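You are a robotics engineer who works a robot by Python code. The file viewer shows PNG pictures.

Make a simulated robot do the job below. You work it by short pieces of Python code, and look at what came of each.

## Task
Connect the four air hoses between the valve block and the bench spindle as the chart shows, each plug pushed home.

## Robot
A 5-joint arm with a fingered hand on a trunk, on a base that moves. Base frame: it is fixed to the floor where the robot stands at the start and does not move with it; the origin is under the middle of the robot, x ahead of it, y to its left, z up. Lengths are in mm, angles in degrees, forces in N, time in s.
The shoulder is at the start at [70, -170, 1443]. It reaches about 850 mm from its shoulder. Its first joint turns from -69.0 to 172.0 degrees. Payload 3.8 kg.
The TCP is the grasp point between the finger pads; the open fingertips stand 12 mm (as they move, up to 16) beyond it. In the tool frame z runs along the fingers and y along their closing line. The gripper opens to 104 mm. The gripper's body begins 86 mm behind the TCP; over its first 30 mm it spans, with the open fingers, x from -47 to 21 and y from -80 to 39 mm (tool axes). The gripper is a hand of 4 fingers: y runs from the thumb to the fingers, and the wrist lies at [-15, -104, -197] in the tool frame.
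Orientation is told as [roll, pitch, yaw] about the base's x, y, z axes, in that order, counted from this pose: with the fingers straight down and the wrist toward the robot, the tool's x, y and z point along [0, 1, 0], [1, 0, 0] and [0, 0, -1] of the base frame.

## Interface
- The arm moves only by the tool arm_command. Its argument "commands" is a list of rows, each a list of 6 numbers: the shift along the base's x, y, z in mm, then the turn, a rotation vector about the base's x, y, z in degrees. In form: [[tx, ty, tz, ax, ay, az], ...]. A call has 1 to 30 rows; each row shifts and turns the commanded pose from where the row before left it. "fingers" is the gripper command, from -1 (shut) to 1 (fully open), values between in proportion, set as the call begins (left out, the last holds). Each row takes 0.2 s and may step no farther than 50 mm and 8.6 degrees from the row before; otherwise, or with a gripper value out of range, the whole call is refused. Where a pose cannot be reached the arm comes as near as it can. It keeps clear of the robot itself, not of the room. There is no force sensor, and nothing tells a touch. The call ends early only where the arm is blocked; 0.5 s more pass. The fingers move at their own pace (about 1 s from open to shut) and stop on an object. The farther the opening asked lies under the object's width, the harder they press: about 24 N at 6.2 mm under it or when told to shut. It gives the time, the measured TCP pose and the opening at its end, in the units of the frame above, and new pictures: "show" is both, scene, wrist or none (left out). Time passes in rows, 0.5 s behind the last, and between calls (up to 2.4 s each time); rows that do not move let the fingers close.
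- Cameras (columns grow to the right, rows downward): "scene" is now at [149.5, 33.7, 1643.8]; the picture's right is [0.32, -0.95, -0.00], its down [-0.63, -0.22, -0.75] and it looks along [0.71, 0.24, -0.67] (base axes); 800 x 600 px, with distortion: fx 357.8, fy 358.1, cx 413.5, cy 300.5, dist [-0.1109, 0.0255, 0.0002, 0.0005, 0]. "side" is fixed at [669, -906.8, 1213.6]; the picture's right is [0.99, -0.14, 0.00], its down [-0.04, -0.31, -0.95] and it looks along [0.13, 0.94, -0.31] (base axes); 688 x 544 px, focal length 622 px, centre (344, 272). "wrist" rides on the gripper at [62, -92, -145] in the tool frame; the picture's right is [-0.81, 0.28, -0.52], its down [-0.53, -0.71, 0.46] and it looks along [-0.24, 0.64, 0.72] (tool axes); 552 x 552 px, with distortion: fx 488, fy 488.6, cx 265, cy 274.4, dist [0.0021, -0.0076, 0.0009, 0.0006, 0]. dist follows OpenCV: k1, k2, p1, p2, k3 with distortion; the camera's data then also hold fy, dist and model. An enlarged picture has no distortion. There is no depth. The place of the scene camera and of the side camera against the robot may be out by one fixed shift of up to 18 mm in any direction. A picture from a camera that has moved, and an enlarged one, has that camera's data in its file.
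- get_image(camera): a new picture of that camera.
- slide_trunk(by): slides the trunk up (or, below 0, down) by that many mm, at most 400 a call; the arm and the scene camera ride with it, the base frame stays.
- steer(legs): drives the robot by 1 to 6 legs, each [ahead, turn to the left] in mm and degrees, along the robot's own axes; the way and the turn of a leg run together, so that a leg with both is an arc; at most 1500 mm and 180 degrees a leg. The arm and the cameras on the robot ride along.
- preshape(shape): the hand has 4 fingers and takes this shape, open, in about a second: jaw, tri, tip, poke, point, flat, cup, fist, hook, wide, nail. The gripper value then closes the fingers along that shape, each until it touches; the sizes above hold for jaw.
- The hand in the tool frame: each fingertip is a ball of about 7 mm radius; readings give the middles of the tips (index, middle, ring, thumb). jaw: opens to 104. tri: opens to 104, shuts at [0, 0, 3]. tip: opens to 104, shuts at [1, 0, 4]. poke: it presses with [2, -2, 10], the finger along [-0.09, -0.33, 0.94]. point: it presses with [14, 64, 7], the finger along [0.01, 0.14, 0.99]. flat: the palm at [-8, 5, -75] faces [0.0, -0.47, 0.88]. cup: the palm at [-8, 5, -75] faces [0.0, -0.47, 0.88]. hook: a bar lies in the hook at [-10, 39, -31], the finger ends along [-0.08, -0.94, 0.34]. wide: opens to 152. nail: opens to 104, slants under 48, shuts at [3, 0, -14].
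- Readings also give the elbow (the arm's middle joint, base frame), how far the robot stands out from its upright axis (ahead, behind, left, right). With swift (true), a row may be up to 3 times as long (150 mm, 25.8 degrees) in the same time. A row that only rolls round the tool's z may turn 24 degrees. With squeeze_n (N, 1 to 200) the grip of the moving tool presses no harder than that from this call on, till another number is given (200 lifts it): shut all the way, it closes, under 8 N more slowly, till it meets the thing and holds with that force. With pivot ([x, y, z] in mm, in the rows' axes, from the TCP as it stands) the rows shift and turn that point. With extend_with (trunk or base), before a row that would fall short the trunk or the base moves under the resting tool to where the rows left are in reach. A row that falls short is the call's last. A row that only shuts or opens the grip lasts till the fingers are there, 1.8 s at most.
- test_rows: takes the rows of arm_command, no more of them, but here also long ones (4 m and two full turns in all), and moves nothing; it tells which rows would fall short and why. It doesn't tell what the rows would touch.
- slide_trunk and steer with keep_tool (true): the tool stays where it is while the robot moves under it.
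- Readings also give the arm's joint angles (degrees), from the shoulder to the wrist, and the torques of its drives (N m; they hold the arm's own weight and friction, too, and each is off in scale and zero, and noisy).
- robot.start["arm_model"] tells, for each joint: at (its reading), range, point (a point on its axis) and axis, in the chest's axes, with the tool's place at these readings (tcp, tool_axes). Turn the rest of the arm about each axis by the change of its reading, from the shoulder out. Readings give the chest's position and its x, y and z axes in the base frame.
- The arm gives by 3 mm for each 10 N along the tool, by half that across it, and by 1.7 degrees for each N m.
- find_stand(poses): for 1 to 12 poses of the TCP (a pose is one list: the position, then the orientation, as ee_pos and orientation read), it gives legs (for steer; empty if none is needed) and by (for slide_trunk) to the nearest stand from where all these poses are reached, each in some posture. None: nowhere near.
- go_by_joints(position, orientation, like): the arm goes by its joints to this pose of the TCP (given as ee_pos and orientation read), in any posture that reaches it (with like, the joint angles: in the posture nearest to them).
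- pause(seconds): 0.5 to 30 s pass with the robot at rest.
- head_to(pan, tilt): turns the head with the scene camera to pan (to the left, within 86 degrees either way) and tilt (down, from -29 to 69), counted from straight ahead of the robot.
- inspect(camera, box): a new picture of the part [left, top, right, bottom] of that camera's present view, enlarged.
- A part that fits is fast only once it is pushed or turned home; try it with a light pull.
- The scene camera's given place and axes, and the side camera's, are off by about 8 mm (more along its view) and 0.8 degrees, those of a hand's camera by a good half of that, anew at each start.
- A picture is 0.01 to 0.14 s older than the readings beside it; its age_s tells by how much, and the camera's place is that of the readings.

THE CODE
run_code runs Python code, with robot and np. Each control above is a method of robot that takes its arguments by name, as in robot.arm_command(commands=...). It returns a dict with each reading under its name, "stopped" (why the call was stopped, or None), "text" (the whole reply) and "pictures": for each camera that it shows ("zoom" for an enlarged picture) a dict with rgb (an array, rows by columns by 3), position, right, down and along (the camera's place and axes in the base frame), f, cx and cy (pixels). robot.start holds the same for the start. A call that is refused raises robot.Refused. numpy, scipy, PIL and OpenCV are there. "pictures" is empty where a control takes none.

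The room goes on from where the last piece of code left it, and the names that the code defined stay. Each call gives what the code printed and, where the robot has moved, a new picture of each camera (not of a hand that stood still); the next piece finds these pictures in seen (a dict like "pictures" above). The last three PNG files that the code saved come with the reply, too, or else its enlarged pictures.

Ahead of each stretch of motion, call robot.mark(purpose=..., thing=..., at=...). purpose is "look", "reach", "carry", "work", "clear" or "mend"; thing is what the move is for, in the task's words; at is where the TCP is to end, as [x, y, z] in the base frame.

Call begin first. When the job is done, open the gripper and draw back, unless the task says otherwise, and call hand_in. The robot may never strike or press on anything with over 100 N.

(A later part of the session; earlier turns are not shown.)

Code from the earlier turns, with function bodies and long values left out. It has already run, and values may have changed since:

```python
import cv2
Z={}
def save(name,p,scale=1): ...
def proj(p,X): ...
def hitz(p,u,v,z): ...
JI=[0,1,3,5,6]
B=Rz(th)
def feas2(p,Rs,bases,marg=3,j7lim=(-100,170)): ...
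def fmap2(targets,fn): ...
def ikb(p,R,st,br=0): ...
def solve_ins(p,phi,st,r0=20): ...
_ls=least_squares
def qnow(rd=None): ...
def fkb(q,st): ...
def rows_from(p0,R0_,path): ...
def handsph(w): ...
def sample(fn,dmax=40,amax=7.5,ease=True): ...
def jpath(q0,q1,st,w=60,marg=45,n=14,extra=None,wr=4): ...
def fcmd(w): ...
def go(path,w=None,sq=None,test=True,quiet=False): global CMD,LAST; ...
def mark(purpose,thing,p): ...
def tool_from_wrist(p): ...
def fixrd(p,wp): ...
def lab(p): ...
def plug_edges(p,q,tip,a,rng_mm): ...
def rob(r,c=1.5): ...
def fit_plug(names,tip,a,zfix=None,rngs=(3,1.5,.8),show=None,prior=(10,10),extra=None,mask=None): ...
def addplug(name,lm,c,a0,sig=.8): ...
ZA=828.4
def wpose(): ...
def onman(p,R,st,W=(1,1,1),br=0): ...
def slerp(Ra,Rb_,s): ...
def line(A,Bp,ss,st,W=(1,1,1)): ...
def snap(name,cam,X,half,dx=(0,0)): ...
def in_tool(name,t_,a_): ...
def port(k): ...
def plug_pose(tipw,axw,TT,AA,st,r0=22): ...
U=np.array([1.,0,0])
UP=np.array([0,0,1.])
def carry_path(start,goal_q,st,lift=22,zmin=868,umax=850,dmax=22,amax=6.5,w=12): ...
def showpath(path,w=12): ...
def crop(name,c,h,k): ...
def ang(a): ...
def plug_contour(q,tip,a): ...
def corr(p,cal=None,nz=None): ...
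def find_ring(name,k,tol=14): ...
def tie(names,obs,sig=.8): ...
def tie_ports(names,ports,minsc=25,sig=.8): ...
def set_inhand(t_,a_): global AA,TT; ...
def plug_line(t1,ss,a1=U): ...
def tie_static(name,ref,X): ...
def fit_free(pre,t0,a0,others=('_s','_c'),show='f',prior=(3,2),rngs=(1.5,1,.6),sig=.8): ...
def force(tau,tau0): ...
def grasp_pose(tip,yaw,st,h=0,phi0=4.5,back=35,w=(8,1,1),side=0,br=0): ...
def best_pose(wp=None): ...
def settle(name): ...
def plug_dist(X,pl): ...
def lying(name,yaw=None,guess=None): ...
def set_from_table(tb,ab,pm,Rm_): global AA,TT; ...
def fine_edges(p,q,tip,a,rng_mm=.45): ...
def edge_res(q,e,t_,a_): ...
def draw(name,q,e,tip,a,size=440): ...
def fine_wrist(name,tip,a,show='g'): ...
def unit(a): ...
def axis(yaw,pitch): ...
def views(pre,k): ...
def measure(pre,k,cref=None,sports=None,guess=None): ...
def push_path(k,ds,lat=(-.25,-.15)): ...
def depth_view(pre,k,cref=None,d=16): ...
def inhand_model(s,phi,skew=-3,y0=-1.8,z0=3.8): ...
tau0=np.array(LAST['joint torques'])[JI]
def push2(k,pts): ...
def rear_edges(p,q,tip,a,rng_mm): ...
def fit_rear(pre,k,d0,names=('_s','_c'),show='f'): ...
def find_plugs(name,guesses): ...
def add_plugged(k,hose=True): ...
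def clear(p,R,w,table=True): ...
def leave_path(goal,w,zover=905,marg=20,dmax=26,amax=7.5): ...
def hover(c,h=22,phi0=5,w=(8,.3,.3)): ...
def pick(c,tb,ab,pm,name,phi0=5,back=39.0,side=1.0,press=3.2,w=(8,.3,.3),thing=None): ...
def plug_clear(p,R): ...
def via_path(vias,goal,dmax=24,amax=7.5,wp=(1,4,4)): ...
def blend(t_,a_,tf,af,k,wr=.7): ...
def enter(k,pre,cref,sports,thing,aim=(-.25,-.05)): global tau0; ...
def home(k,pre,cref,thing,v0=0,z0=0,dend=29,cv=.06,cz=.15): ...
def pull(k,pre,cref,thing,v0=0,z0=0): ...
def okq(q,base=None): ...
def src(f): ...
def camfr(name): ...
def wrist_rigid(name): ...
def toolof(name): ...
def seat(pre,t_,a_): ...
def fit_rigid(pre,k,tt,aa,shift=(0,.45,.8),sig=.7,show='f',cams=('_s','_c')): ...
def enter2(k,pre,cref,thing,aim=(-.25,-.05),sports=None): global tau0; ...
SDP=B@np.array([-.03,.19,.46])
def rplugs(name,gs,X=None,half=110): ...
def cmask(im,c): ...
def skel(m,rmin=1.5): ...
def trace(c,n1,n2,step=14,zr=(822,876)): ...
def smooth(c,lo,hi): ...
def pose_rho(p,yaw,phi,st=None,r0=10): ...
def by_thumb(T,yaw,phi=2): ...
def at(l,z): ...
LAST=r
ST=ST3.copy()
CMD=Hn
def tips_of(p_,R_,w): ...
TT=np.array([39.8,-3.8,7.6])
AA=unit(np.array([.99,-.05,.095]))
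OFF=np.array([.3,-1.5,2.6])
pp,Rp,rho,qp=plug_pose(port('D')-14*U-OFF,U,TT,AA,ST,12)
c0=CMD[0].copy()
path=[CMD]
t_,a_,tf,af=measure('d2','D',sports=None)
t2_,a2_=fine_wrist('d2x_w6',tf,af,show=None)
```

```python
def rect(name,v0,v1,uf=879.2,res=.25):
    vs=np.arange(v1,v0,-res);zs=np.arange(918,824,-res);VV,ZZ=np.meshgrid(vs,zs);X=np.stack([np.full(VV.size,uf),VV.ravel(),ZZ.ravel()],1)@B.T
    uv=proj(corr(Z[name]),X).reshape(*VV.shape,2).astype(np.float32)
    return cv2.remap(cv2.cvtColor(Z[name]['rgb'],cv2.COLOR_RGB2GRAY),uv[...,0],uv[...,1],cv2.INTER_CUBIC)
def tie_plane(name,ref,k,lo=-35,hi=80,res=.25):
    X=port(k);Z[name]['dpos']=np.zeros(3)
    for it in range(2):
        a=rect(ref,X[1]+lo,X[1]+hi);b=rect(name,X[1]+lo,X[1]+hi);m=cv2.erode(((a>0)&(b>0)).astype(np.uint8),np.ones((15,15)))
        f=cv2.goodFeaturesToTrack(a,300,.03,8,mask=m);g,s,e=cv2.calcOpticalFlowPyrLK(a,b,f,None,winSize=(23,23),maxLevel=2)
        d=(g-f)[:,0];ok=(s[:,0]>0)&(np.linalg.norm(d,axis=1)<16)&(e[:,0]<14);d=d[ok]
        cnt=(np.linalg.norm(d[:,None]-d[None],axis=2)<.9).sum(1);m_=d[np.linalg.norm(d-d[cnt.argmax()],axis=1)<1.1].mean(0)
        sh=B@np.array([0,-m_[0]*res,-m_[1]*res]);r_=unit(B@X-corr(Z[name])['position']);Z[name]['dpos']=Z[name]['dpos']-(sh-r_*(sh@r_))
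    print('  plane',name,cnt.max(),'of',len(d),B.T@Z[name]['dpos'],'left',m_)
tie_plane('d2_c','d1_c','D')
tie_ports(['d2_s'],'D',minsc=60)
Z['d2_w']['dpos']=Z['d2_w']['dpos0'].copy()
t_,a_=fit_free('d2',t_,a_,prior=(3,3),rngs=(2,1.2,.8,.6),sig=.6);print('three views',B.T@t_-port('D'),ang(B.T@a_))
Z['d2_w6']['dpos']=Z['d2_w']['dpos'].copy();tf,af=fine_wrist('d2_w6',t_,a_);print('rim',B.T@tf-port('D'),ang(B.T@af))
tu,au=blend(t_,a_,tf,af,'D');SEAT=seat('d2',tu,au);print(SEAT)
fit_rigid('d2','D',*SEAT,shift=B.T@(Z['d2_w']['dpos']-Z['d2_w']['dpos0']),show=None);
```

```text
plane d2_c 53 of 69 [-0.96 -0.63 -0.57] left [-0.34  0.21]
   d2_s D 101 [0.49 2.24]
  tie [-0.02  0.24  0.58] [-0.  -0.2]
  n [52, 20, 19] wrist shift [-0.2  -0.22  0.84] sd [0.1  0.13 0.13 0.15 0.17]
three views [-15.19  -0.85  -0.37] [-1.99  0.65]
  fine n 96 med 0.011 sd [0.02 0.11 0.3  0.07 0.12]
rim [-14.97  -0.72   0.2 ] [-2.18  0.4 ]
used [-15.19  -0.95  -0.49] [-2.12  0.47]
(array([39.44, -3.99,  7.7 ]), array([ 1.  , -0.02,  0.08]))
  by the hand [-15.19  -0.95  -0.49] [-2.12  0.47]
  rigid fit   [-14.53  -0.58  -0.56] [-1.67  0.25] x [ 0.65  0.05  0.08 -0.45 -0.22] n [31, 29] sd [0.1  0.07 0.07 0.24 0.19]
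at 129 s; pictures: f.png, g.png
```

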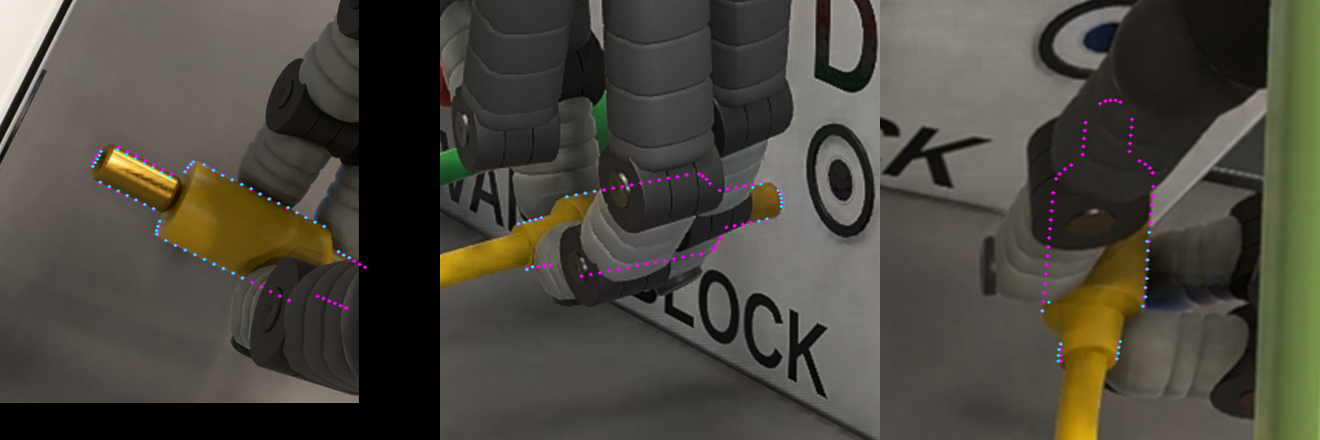

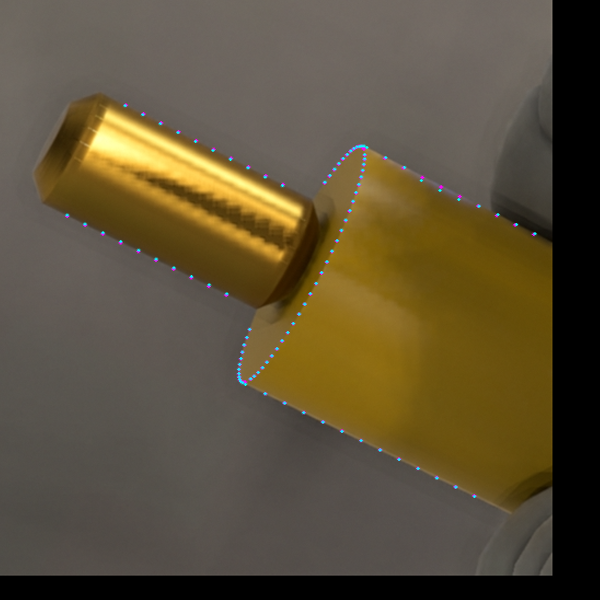

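```python
tu,au=B@(port('D')+[-14.9,-.8,-.5]),B@axis(-2.0,.4)
set_inhand(tu,au)
def near(k,pre,cref,thing,sports=None,tgt=(-2.2,0,0),plane=False):
    pth=plug_line(port(k)+np.array(tgt),[.3,.65,.9,1])
    mark('carry',thing,pth[-1][0]);go(pth)
    views(pre,k);return refit(k,pre,cref,sports,plane)
def refit(k,pre,cref,sports=None,plane=False):
    tie_static(pre+'_c',cref,port(k)) if not plane else tie_plane(pre+'_c',cref,k)
    Z[pre+'_s'].pop('dpos',None)
    if sports: tie_ports([pre+'_s'],sports,minsc=60)
    if 'dpos' not in Z[pre+'_s']: Z[pre+'_s']['dpos']=SDP.copy()
    settle(pre+'_w');Z[pre+'_w']['dpos0']=Z[pre+'_w']['dpos'].copy()
    return fit_rigid(pre,k,*SEAT,shift=WSH)
WSH=(0,0,.8)
tr,ar=near('D','d3','d2_c','yellow hose plug to port D')
a=Z['d2_wrist']['rgb'][300:420,150:330];b=Z['d3_wrist']['rgb'][300:420,150:330]
save('d',cv2.resize(np.hstack([a,b]),None,fx=3,fy=3,interpolation=cv2.INTER_CUBIC))
```

```text
in hand [39.54 -1.95  5.04] [ 1.   -0.02  0.08]
rho 12.4 q [  26.54   27.9    81.42 -107.91   93.97]
t 129.8 pos [ 838.2  -246.72  873.1 ] err [ 1.67 -1.86  0.84] rot err [-0.11 -0.23 -0.52] w 6.5
  tips [[8.8, 8.7, 4.6], [-8.6, 6.9, 4.4], [-25.8, -3.6, -65.8], [0.0, -16.6, 3.2]] q [  26.7   28.1   81.6 -108.2   94.3] tau [13.6   6.96  5.1   0.14 -0.03] st [ 230.17   46.27   13.69 1273.8 ]
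  static d3_c 57 of 58 [-0.92 -0.39 -0.38]
  by the hand [-0.19 -0.02  0.33] [-0.07  0.39]
  rigid fit   [-1.76  1.02  0.14] [0.32 0.3 ] x [-1.57  0.77 -0.13 -0.39 -0.09] n [29, 28] sd [0.1  0.07 0.09 0.27 0.3 ]
at 130 s; pictures: scene, wrist, side, f.png, d.png
```

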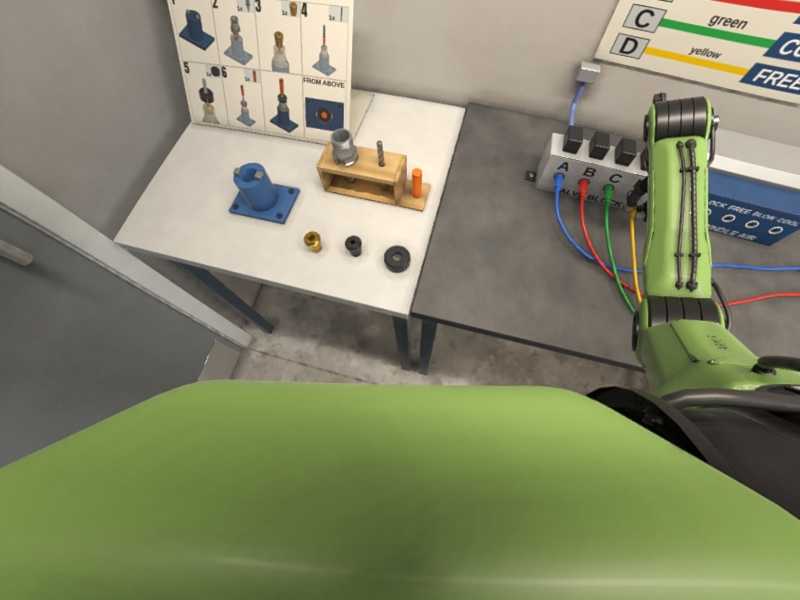

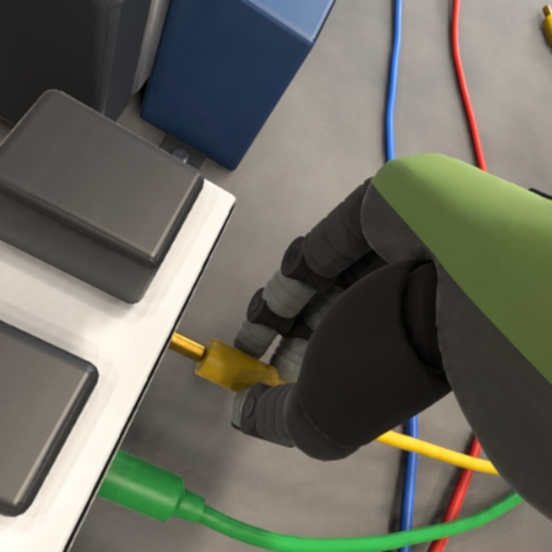

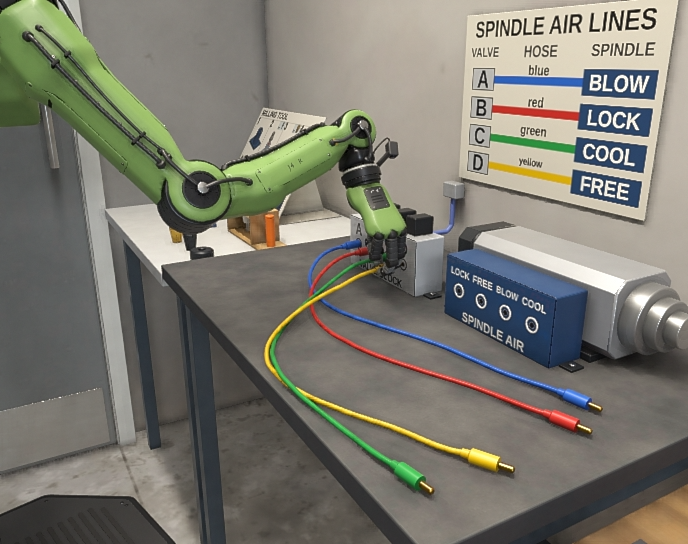

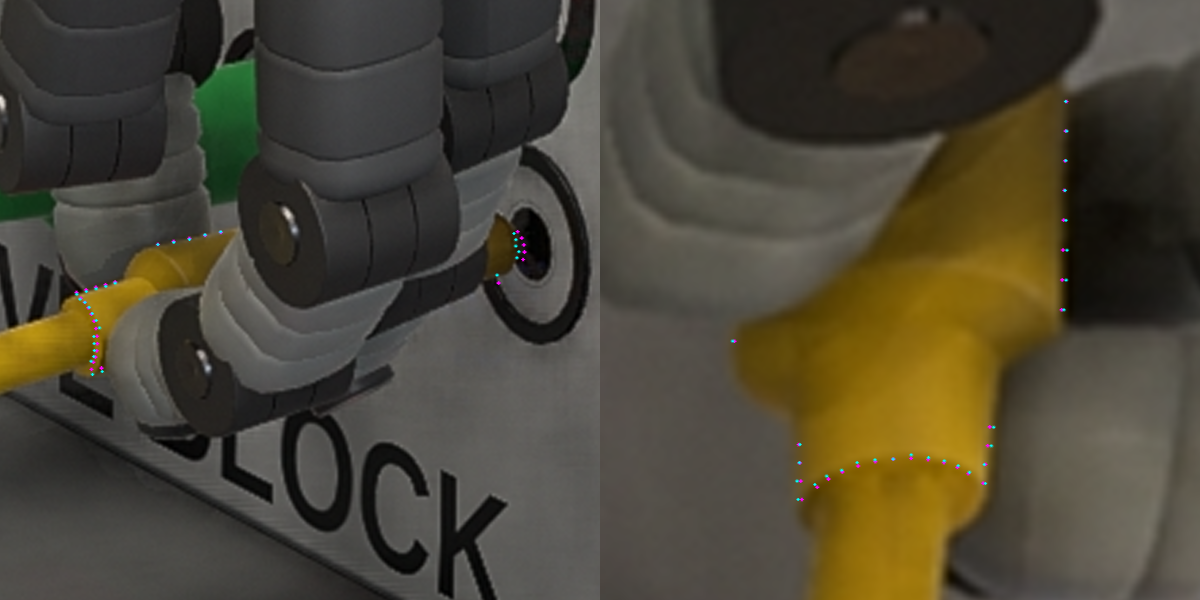

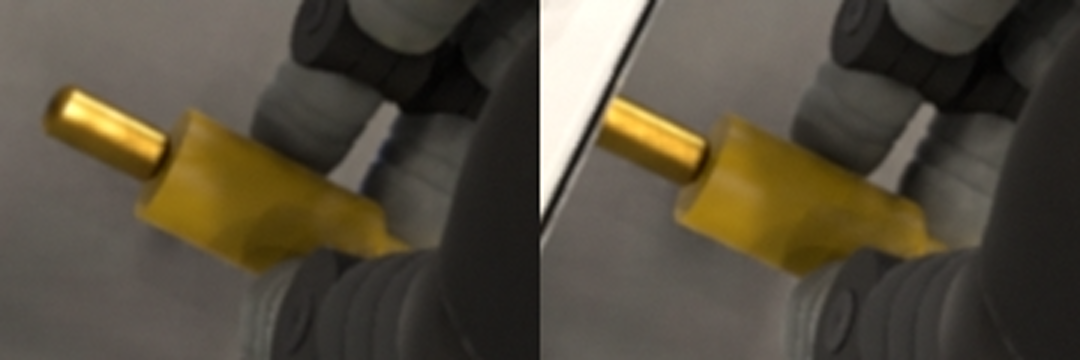

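```python
def reseat(pre,k,show='g'):
    """seat in the hand from the close wrist picture, starting at the old seat"""
    p,R=tool_from_wrist(Z[pre+'_wrist']);Z[pre+'_w']['dpos']=Z[pre+'_w']['dpos0'].copy();Z[pre+'_w6']['dpos']=Z[pre+'_w']['dpos0'].copy()
    p=np.array(Z[pre+'_w']['rd']['ee_pos'])+Z[pre+'_w']['dpos0'];t0,a0=p+R@SEAT[0],R@SEAT[1];q=corr(Z[pre+'_w6']);b1=unit(np.cross(a0,UP));b2=np.cross(b1,a0)
    def mk(x):
        a=unit(a0+np.radians(x[3])*b1+np.radians(x[4])*b2);return t0+x[:3]+(a-a0)*40,a
    x=np.zeros(5)
    for rg in(1.0,.6,.35):
        e=fine_edges(Z[pre+'_w6'],q,*mk(x),rg)
        s=_ls(lambda y:np.r_[rob(edge_res(q,e,*mk(y-1))/(.2*rg)),(y[:3]-1)/.25,(y[3:]-1)/1.5],x+1);x=s.x-1
    t1,a1=mk(x)
    if show: save(show,draw(pre+'_w6',q,e,t1,a1,600))
    print('  reseat n',len(e),'x',x,'med',round(float(np.median(np.abs(edge_res(q,e,t1,a1)))),3));return R.T@(t1-p),R.T@a1
S2=reseat('d3','D');print(SEAT,S2)
tr,ar=fit_rigid('d3','D',*S2,shift=WSH,sig=.9)
t_,a_=fit_free('d3',tr,ar,prior=(3,3),rngs=(1.2,.8,.6),sig=.8,show=None);print('three views',B.T@t_-port('D'),ang(B.T@a_))
```

```text
reseat n 99 x [-0.03  0.26  0.22 -1.16  1.2 ] med 0.02
(array([39.44, -3.99,  7.7 ]), array([ 1.  , -0.02,  0.08])) (array([39.53, -5.26,  6.9 ]), array([ 1.  , -0.05,  0.07]))
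  by the hand [-0.14  1.05  1.39] [1.09 1.58]
  rigid fit   [-1.61  1.61  0.79] [1.09 1.15] x [-1.48  0.57 -0.29  0.   -0.44] n [28, 28] sd [0.11 0.07 0.08 0.26 0.25]
  n [46, 19, 18] wrist shift [-2.29  0.48  0.52] sd [0.12 0.15 0.17 0.17 0.22]
three views [-2.4   1.4   0.69] [0.98 1.19]
at 130 s; pictures: g.png, f.png
```

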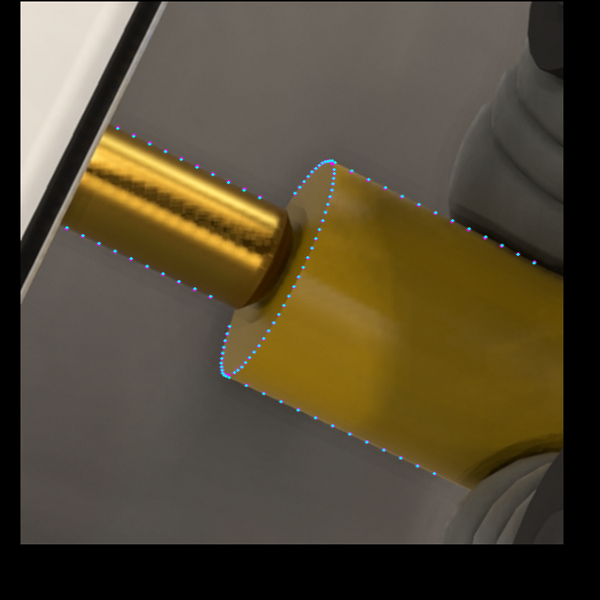

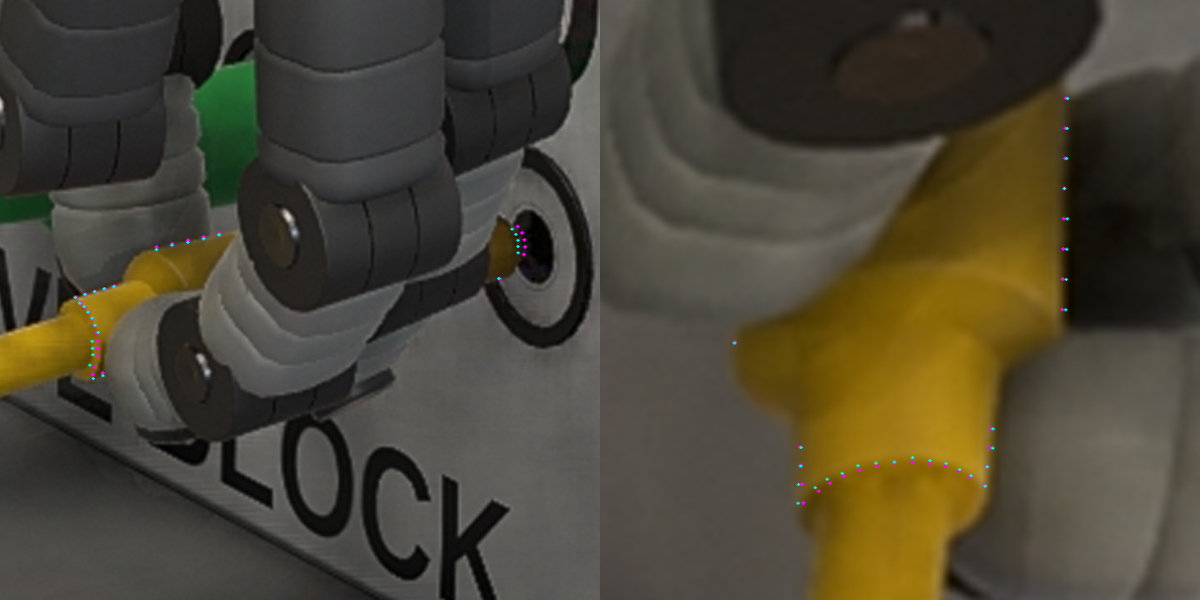

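```python
SEAT=S2
tu,au=B@(port('D')+[-2.0,1.5,.75]),B@axis(1.05,1.2);set_inhand(tu,au)
pth=plug_line(port('D')+np.array([-1.4,-.25,-.05]),[.5,1],a1=axis(.3,.3))
mark('carry','yellow hose plug to port D',pth[-1][0]);go(pth)
views('d4','D');refit('D','d4','d2_c');SEAT=reseat('d4','D')
tr,ar=fit_rigid('d4','D',*SEAT,shift=WSH,sig=.9)
t_,a_=fit_free('d4',tr,ar,prior=(3,3),rngs=(1.2,.8,.6),sig=.8,show=None);print('three views',B.T@t_-port('D'),ang(B.T@a_))
```

```text
in hand [39.74 -3.58  4.64] [ 1.   -0.04  0.07]
rho 12.7 q [  27.46   27.85   79.98 -108.41   93.93]
t 130.5 pos [ 838.4  -247.02  873.7 ] err [ 1.29 -0.92  1.62] rot err [-0.14 -0.26 -0.08] w 6.5
  tips [[8.8, 8.7, 4.6], [-8.6, 6.9, 4.4], [-25.8, -3.6, -65.8], [0.0, -16.6, 3.2]] q [  27.5   28.1   80.3 -108.5   94. ] tau [13.61  7.02  5.24 -0.02 -0.04] st [ 230.26   46.24   13.69 1273.8 ]
  static d4_c 53 of 54 [-0.98 -0.44 -0.41]
  by the hand [-0.21  0.5   0.82] [0.67 0.67]
  rigid fit   [-0.93  0.49 -0.06] [0.94 0.44] x [-0.72 -0.2  -0.72 -0.27 -0.23] n [26, 28] sd [0.1  0.07 0.09 0.26 0.29]
  reseat n 96 x [ 0.01  0.07  0.2  -0.01  0.05] med 0.018
  by the hand [-0.18  0.57  1.06] [0.69 0.72]
  rigid fit   [-0.9   0.42 -0.03] [0.92 0.48] x [-0.72 -0.31 -0.92 -0.23 -0.24] n [27, 28] sd [0.1  0.07 0.08 0.25 0.29]
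  n [45, 17, 17] wrist shift [-1.04 -0.11  0.41] sd [0.13 0.18 0.29 0.19 0.36]
three views [-1.27  0.29  0.04] [0.73 0.68]
at 130 s; pictures: scene, wrist, side, g.png, f.png
```

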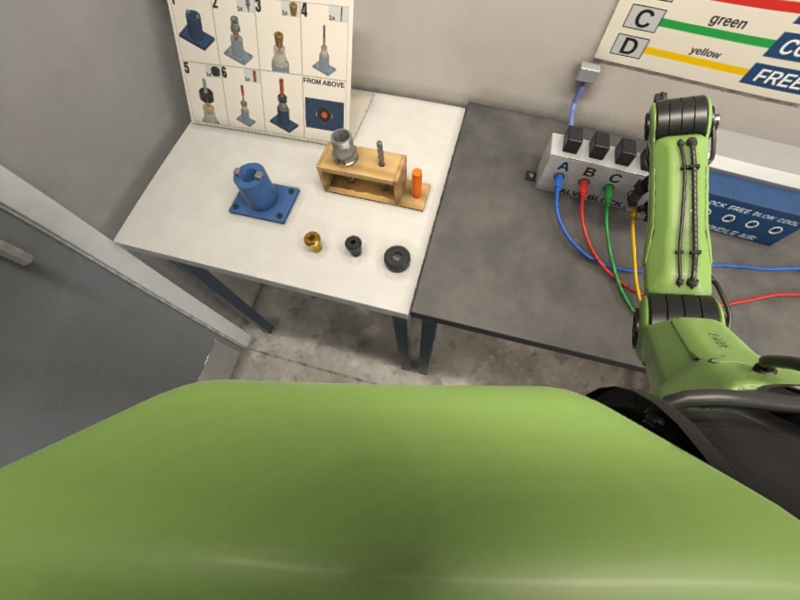

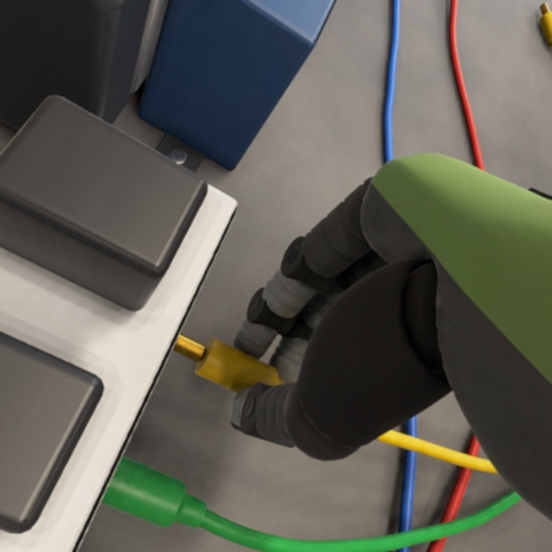

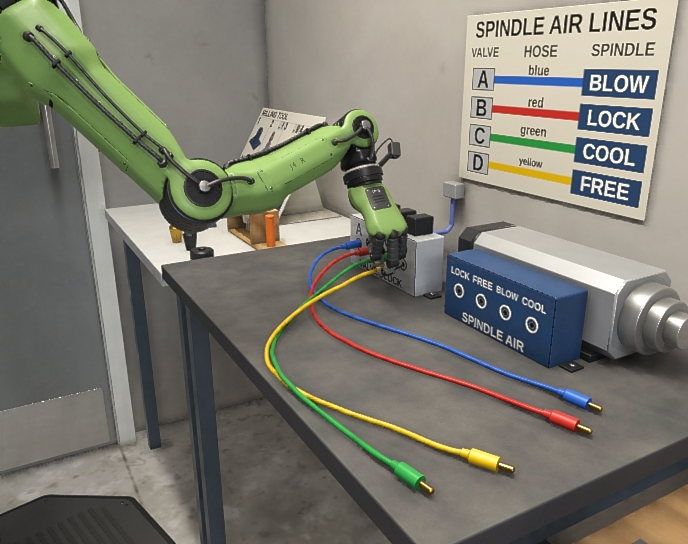

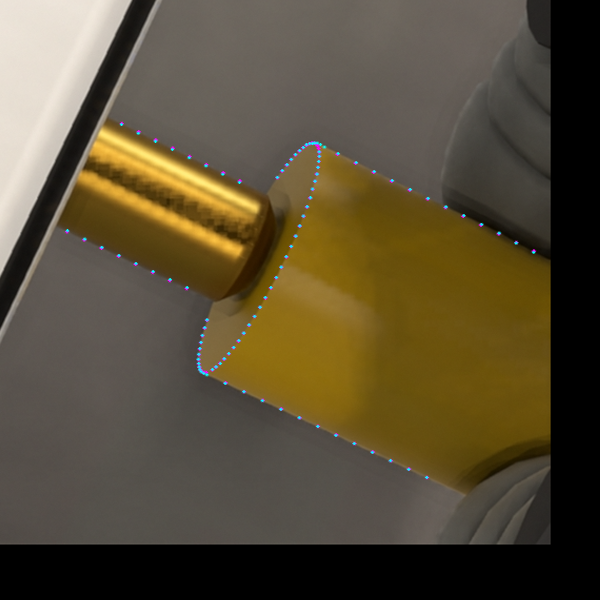

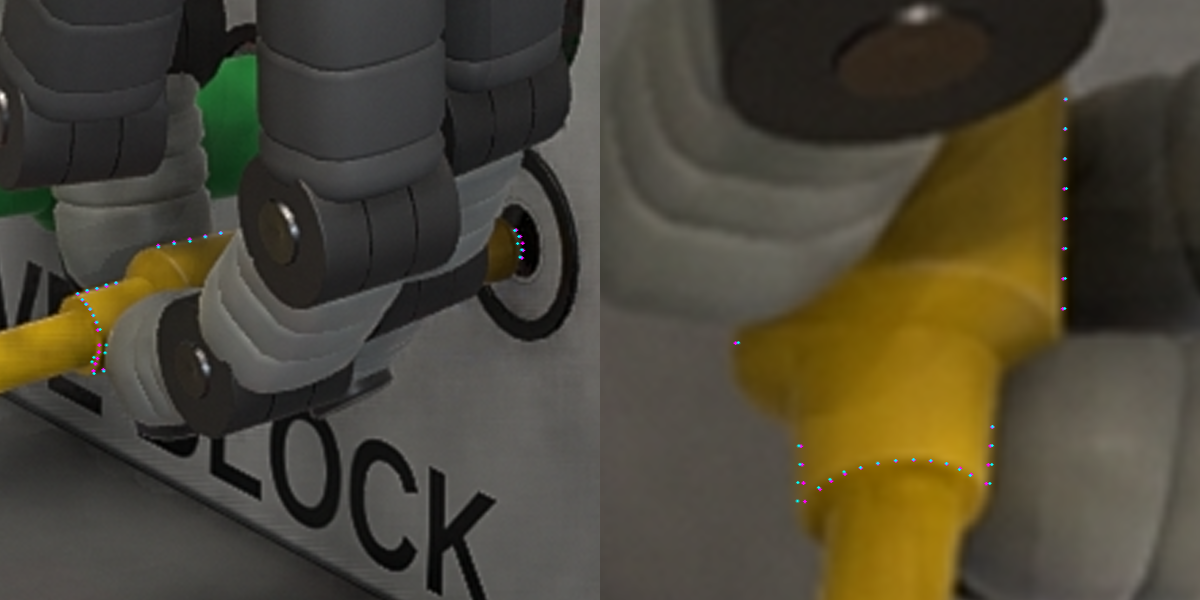

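```python
tu,au=B@(port('D')+[-1.1,.35,0]),B@axis(.8,.55)
def enter3(k,pre,cref,thing,aim=(-.25,-.05),sports=None,dd=4.5):
    global tau0
    set_inhand(tu,au);tau0=np.array(LAST['joint torques'])[JI];d0=(B.T@tu-port(k))[0]
    path=push2(k,[(max(d0+.3,-2.2),*aim),(max(d0+1.2,-.6),*aim),(2,*aim),(dd,*aim)])
    mark('work',thing,path[-1][0]+12*U)
    r=go(path);print('force',force(np.array(LAST['joint torques'])[JI],tau0))
    views(pre,k);refit(k,pre,cref,sports);return fit_rear(pre,k,3.8,show='g')
enter3('D','d5','d2_c','yellow hose plug into port D')
```

```text
in hand [40.01 -4.19  4.74] [ 1.   -0.05  0.06]
rho 13.4 q [  29.16   27.6    77.43 -108.2    93.88]
t 131.6 pos [ 843.12 -247.05  874.3 ] err [ 0.44 -0.89  1.91] rot err [-0.14 -0.16 -0.33] w 6.4
  tips [[7.7, 7.6, 3.5], [-7.9, 7.1, 4.5], [-25.8, -3.6, -65.8], [-1.5, -16.2, 3.3]] q [  29.2   27.8   77.7 -108.4   94.1] tau [14.66  6.74  5.26  0.42 -0.01] st [ 229.95   46.25   13.69 1273.8 ]
force [ 2.66  0.3  -0.46]
  static d5_c 46 of 50 [-0.95 -0.41 -0.39]
  by the hand [ 4.88 -0.36  1.24] [-0.42  0.07]
  rigid fit   [ 3.93 -0.72 -0.14] [0.02 0.15] x [-0.95 -0.66 -1.43 -0.44  0.08] n [23, 28] sd [0.1  0.08 0.09 0.29 0.32]
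d5 depth, yaw, pitch [4.01 0.93 0.33] n [(20, np.int64(8)), (28, np.int64(11))]
at 132 s; pictures: scene, wrist, side, f.png, g.png
```

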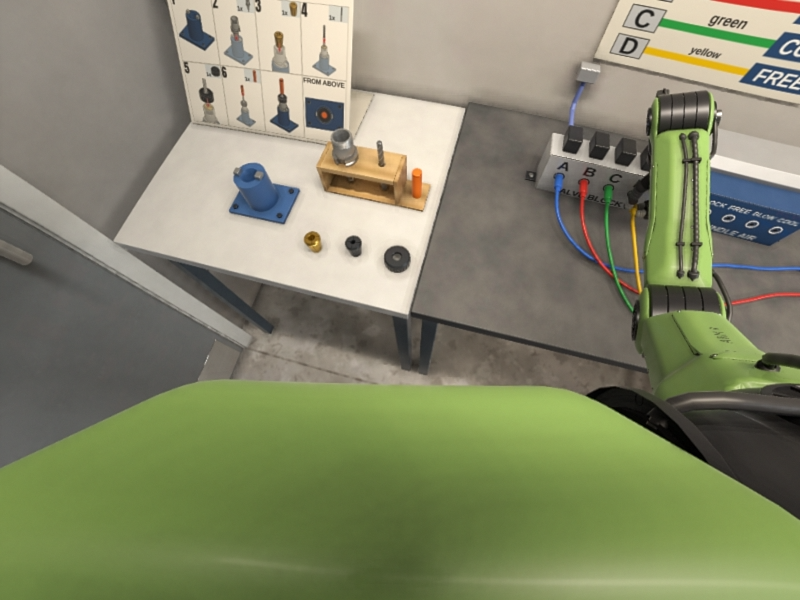

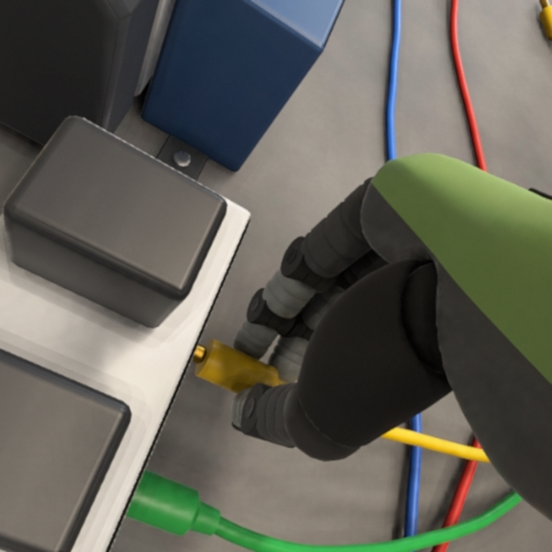

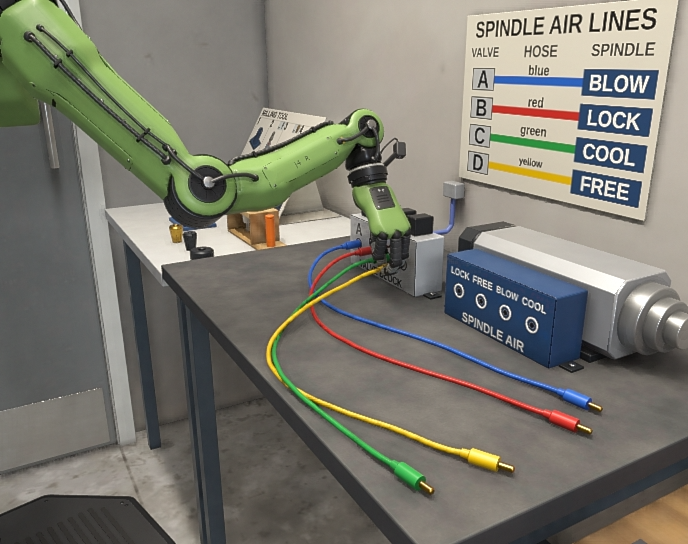

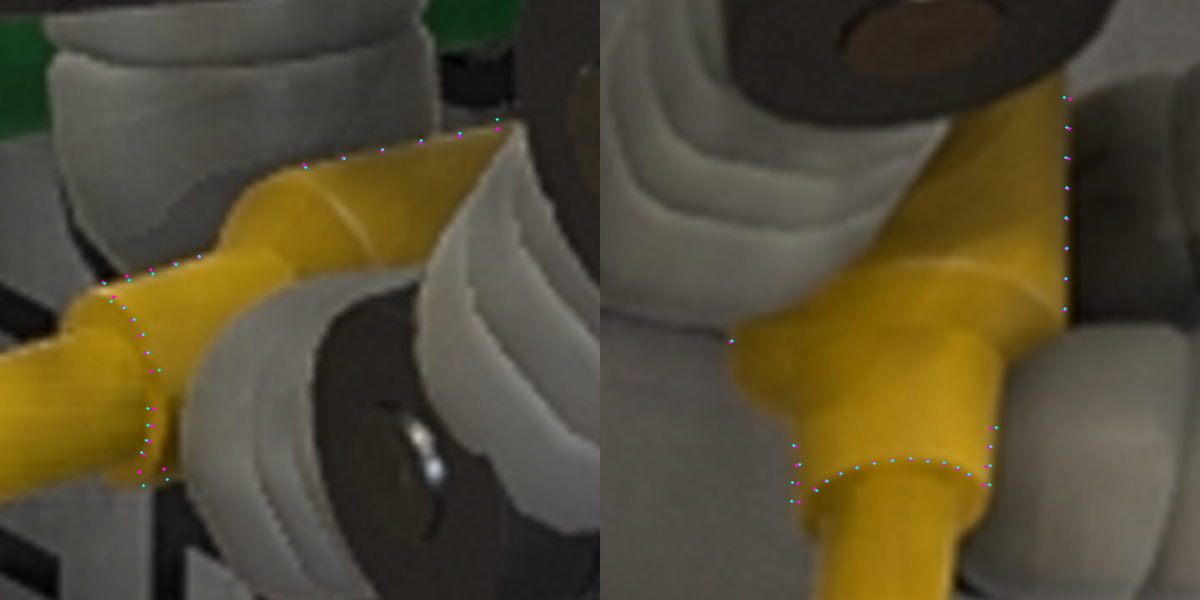

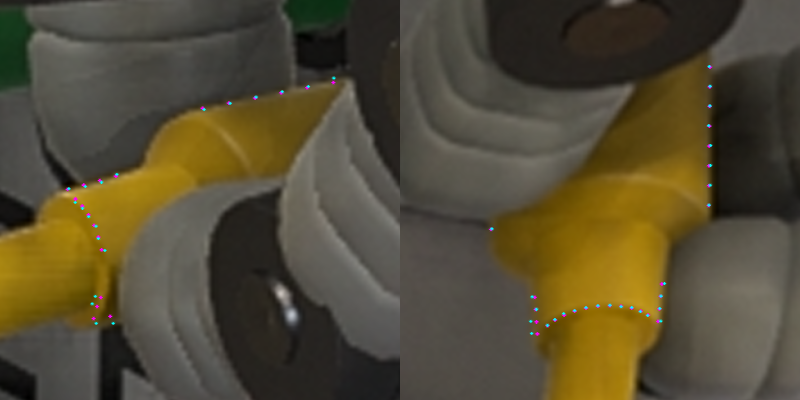

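```python
home('D','d6','d2_c','yellow hose plug into port D',v0=.3,z0=0,dend=28)
```

```text
rho 15.2 q [  34.16   26.88   69.95 -105.21   92.39]
rho 14.2 q [  31.5    27.25   73.7  -106.56   93.16]
t 133.4 pos [ 856.29 -248.8   876.8 ] err [-9.89 -4.22  1.75] rot err [-0.45  0.54 -0.63] w 1.3
  tips [[6.4, 6.3, 4.8], [-6.7, 5.6, 4.2], [-25.4, -4.2, -65.9], [-1.1, -14.7, 3.5]] q [  33.4   27.3   70.9 -106.5   92.5] tau [23.94  5.1   9.19  5.53  0.7 ] st [ 225.99   46.31   13.65 1272.7 ]
force [26.04  2.71 -0.74]
  static d6_c 42 of 50 [-0.99 -0.5  -0.42]
d6 depth, yaw, pitch [16.52  1.38 -0.57] n [(25, np.int64(11)), (28, np.int64(11))]
at 133 s; pictures: scene, wrist, side, d.png, f.png
```

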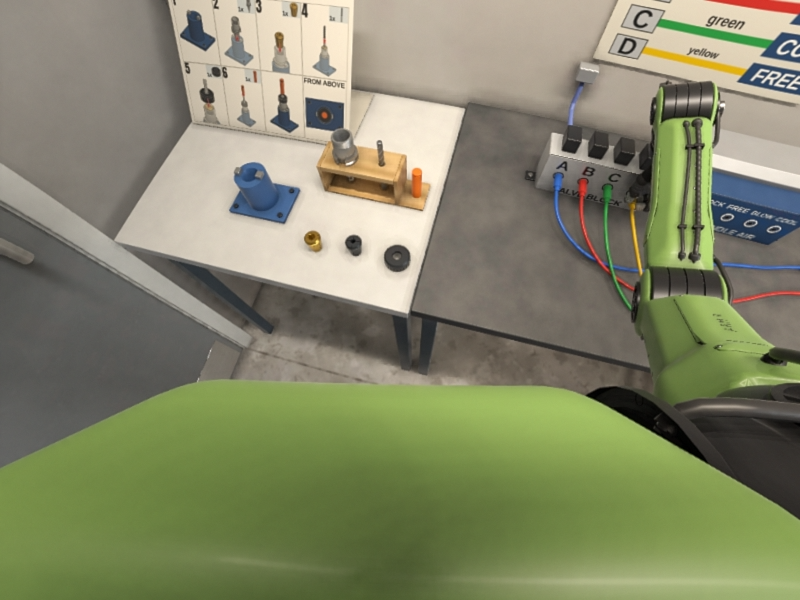

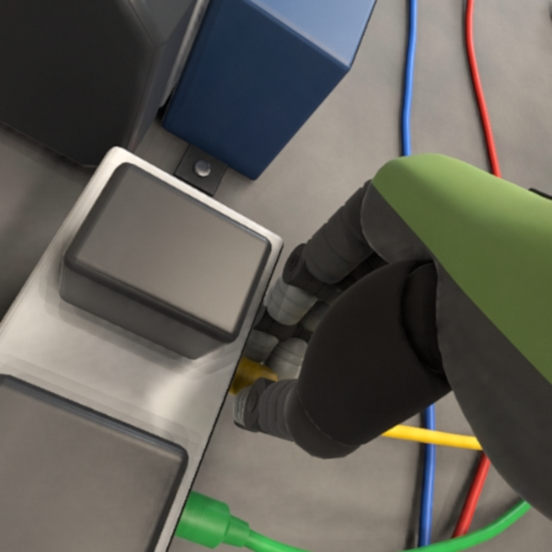

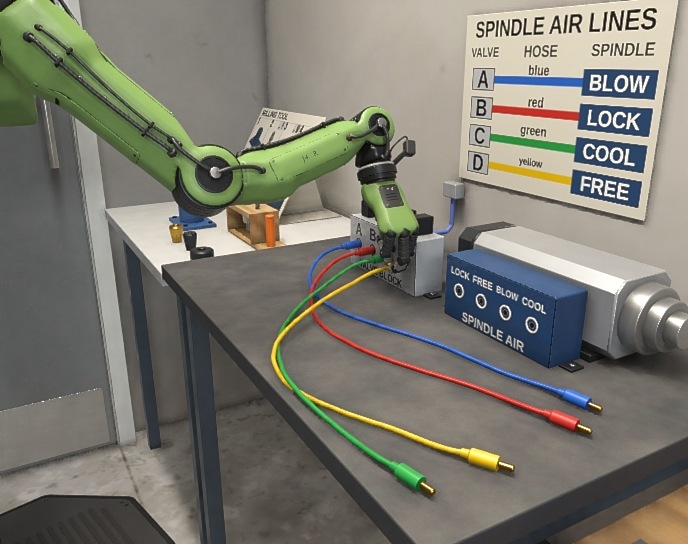

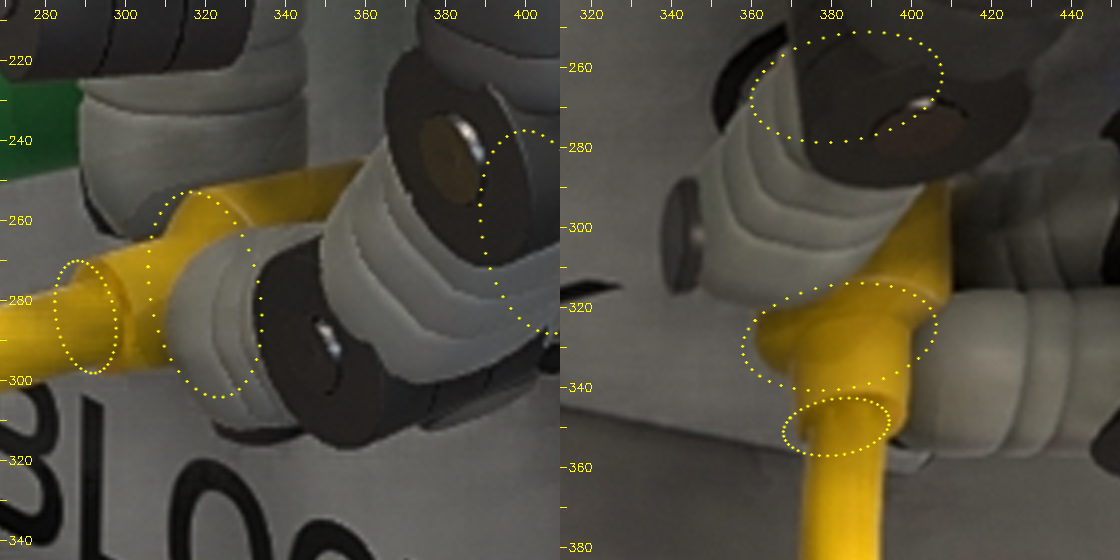

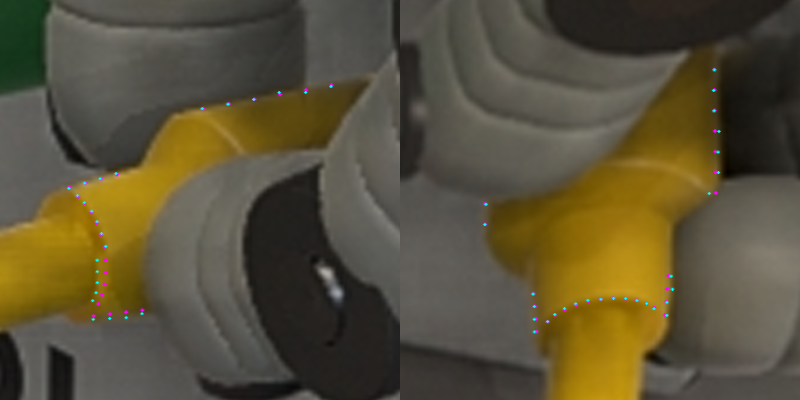

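```python
pull('D','d7','d2_c','yellow hose plug in port D',z0=0)
```

```text
rho 14.0 q [  30.87   27.35   74.66 -106.95   93.35]
t 134.6 pos [ 854.44 -249.14  875.9 ] err [ 3.26 -2.92  3.69] rot err [-0.16 -0.28 -0.16] w 2.0
  tips [[9.3, 7.2, 4.6], [-6.7, 5.6, 4.2], [-25.4, -4.2, -65.9], [1.7, -15.6, 3.5]] q [  31.1   27.7   75.  -107.2   93.4] tau [12.23  6.5   4.5  -0.92 -0.26] st [ 231.32   47.     13.75 1273.2 ]
force [-3.79  0.74 -0.22]
  static d7_c 51 of 56 [-1.09 -0.59 -0.46]
d7 depth, yaw, pitch [16.61 -0.07  0.84] n [(22, np.int64(10)), (27, np.int64(11))]
at 135 s; pictures: scene, wrist, side, d.png, f.png
```

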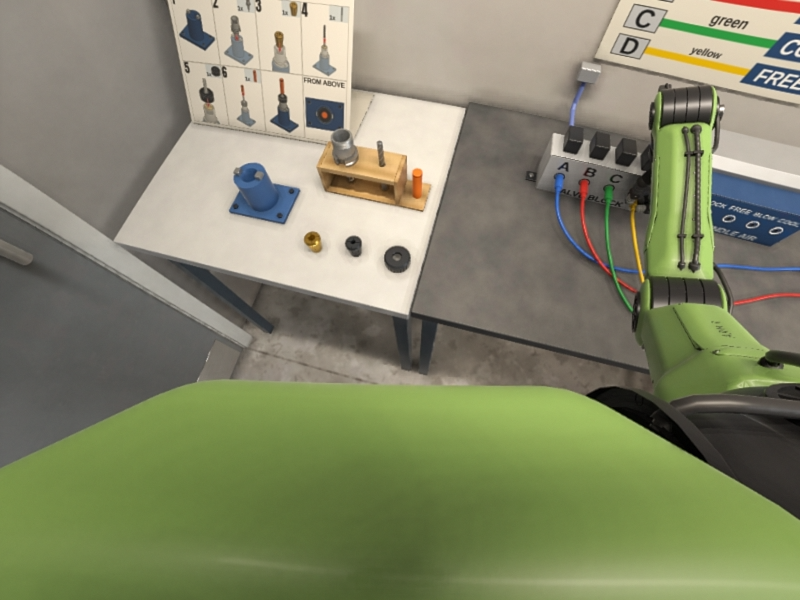

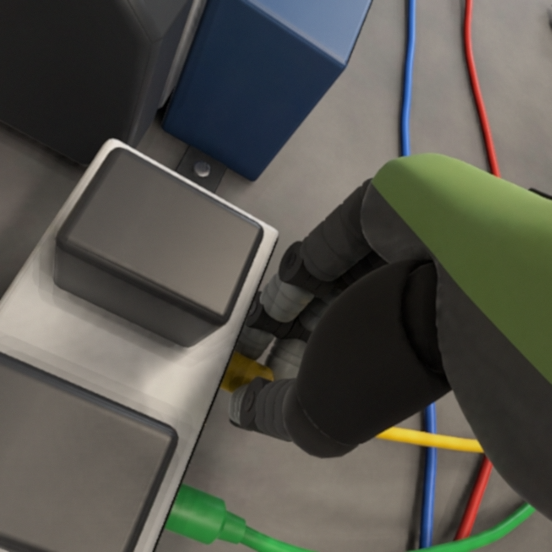

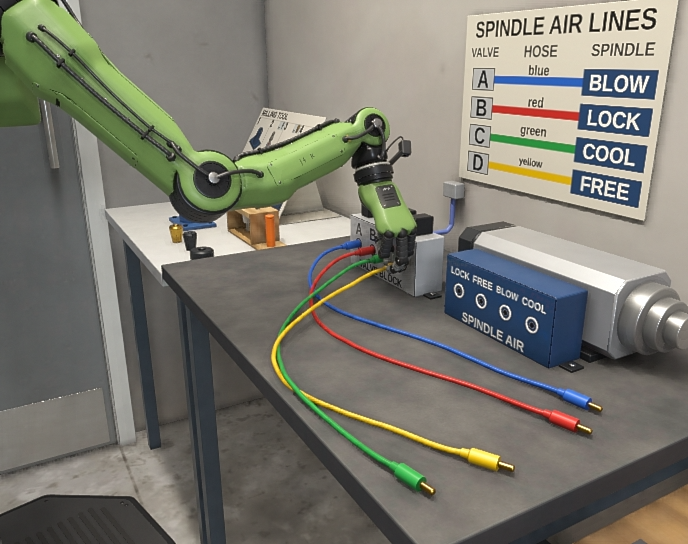

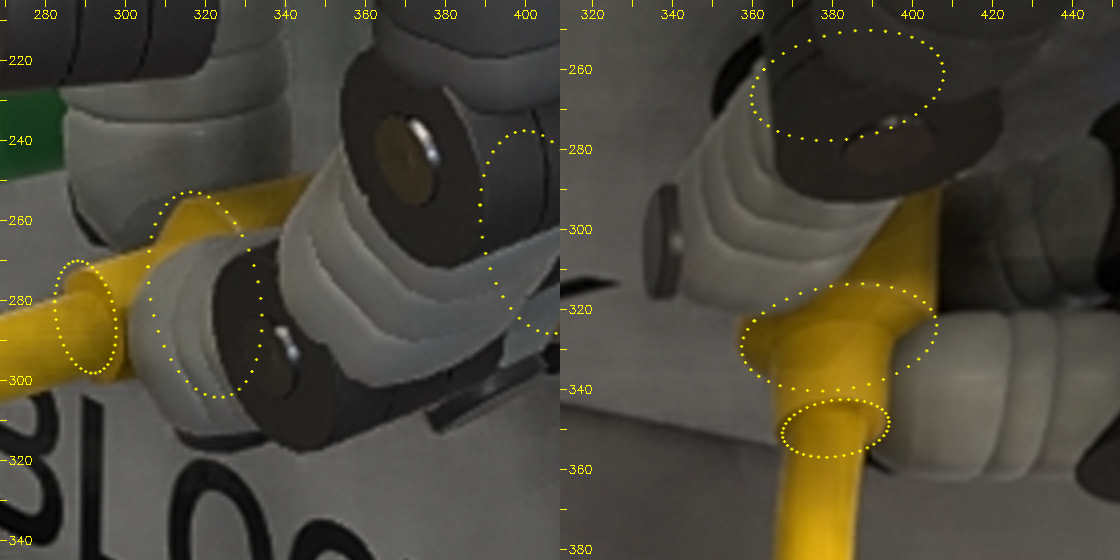

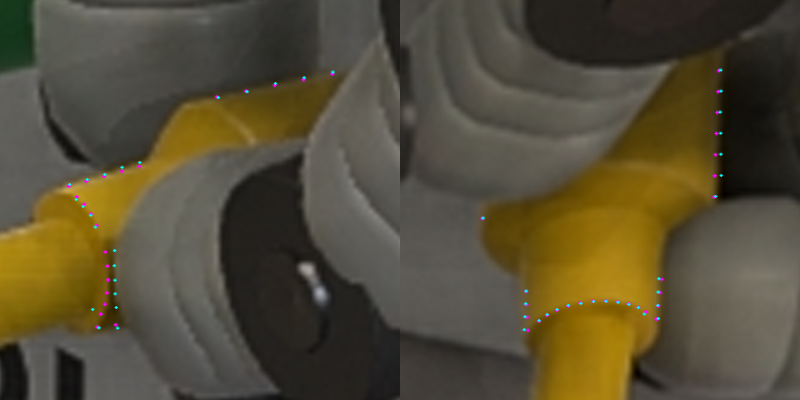

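```python
add_plugged('D')
p=dict(robot.get_image(camera='side')['pictures']['side']);p['cam']='side';p['dpos']=SDP;q=corr(p)
g0={}
for c,(tp,rr) in dict(yellow=((514,468),(468,453)),green=((434,493),(395,464)),red=((591,433),(551,413)),blue=((602,410),(563,392))).items():
    a_=B.T@hitz(q,*tp,ZA);b_=B.T@hitz(q,*rr,ZA);g0[c]=(a_[:2],ang(unit(a_-b_))[0]);print(c,g0[c])
RP={}
ims=[]
for c in g0:
    RP.update(rplugs('rp_'+c,{c:g0[c]},half=50));ims.append(cv2.imread('f.png')[...,::-1])
save('f',np.hstack([cv2.resize(i,(330,330)) for i in ims]))
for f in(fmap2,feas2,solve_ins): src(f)
```

```text
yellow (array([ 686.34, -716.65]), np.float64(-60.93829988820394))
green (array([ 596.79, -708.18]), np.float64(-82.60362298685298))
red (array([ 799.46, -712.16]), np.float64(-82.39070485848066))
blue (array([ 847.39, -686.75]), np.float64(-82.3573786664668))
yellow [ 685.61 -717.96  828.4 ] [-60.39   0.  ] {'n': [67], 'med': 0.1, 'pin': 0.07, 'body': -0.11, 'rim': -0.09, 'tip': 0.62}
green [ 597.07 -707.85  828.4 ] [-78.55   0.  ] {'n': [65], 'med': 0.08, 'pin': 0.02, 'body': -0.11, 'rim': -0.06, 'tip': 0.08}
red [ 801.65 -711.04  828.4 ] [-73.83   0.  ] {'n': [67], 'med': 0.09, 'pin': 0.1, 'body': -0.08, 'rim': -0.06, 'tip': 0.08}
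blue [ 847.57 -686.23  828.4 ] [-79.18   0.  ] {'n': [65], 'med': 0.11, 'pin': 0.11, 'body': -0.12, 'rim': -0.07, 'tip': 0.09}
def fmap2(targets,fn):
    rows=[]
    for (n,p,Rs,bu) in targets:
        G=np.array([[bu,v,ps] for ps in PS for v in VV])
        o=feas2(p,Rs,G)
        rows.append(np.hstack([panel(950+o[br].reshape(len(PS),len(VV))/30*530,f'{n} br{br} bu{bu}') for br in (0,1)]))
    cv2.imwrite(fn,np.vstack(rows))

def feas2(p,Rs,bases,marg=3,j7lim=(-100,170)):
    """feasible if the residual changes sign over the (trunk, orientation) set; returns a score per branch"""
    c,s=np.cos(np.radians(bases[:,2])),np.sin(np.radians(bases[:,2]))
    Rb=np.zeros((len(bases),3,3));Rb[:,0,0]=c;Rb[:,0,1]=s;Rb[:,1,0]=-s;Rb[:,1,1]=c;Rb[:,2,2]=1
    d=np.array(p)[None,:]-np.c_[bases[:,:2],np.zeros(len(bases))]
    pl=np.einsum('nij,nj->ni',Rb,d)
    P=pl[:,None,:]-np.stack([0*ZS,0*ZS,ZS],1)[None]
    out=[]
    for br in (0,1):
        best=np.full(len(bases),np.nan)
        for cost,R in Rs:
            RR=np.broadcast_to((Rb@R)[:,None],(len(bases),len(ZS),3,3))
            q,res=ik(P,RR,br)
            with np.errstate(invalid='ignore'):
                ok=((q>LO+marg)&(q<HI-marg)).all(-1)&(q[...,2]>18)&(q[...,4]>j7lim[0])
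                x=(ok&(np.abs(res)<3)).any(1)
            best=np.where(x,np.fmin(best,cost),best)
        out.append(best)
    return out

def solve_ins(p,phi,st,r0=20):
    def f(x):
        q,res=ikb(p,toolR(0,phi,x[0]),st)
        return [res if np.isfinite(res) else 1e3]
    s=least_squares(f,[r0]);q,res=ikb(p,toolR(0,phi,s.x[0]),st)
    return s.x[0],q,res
at 135 s; pictures: f.png
```

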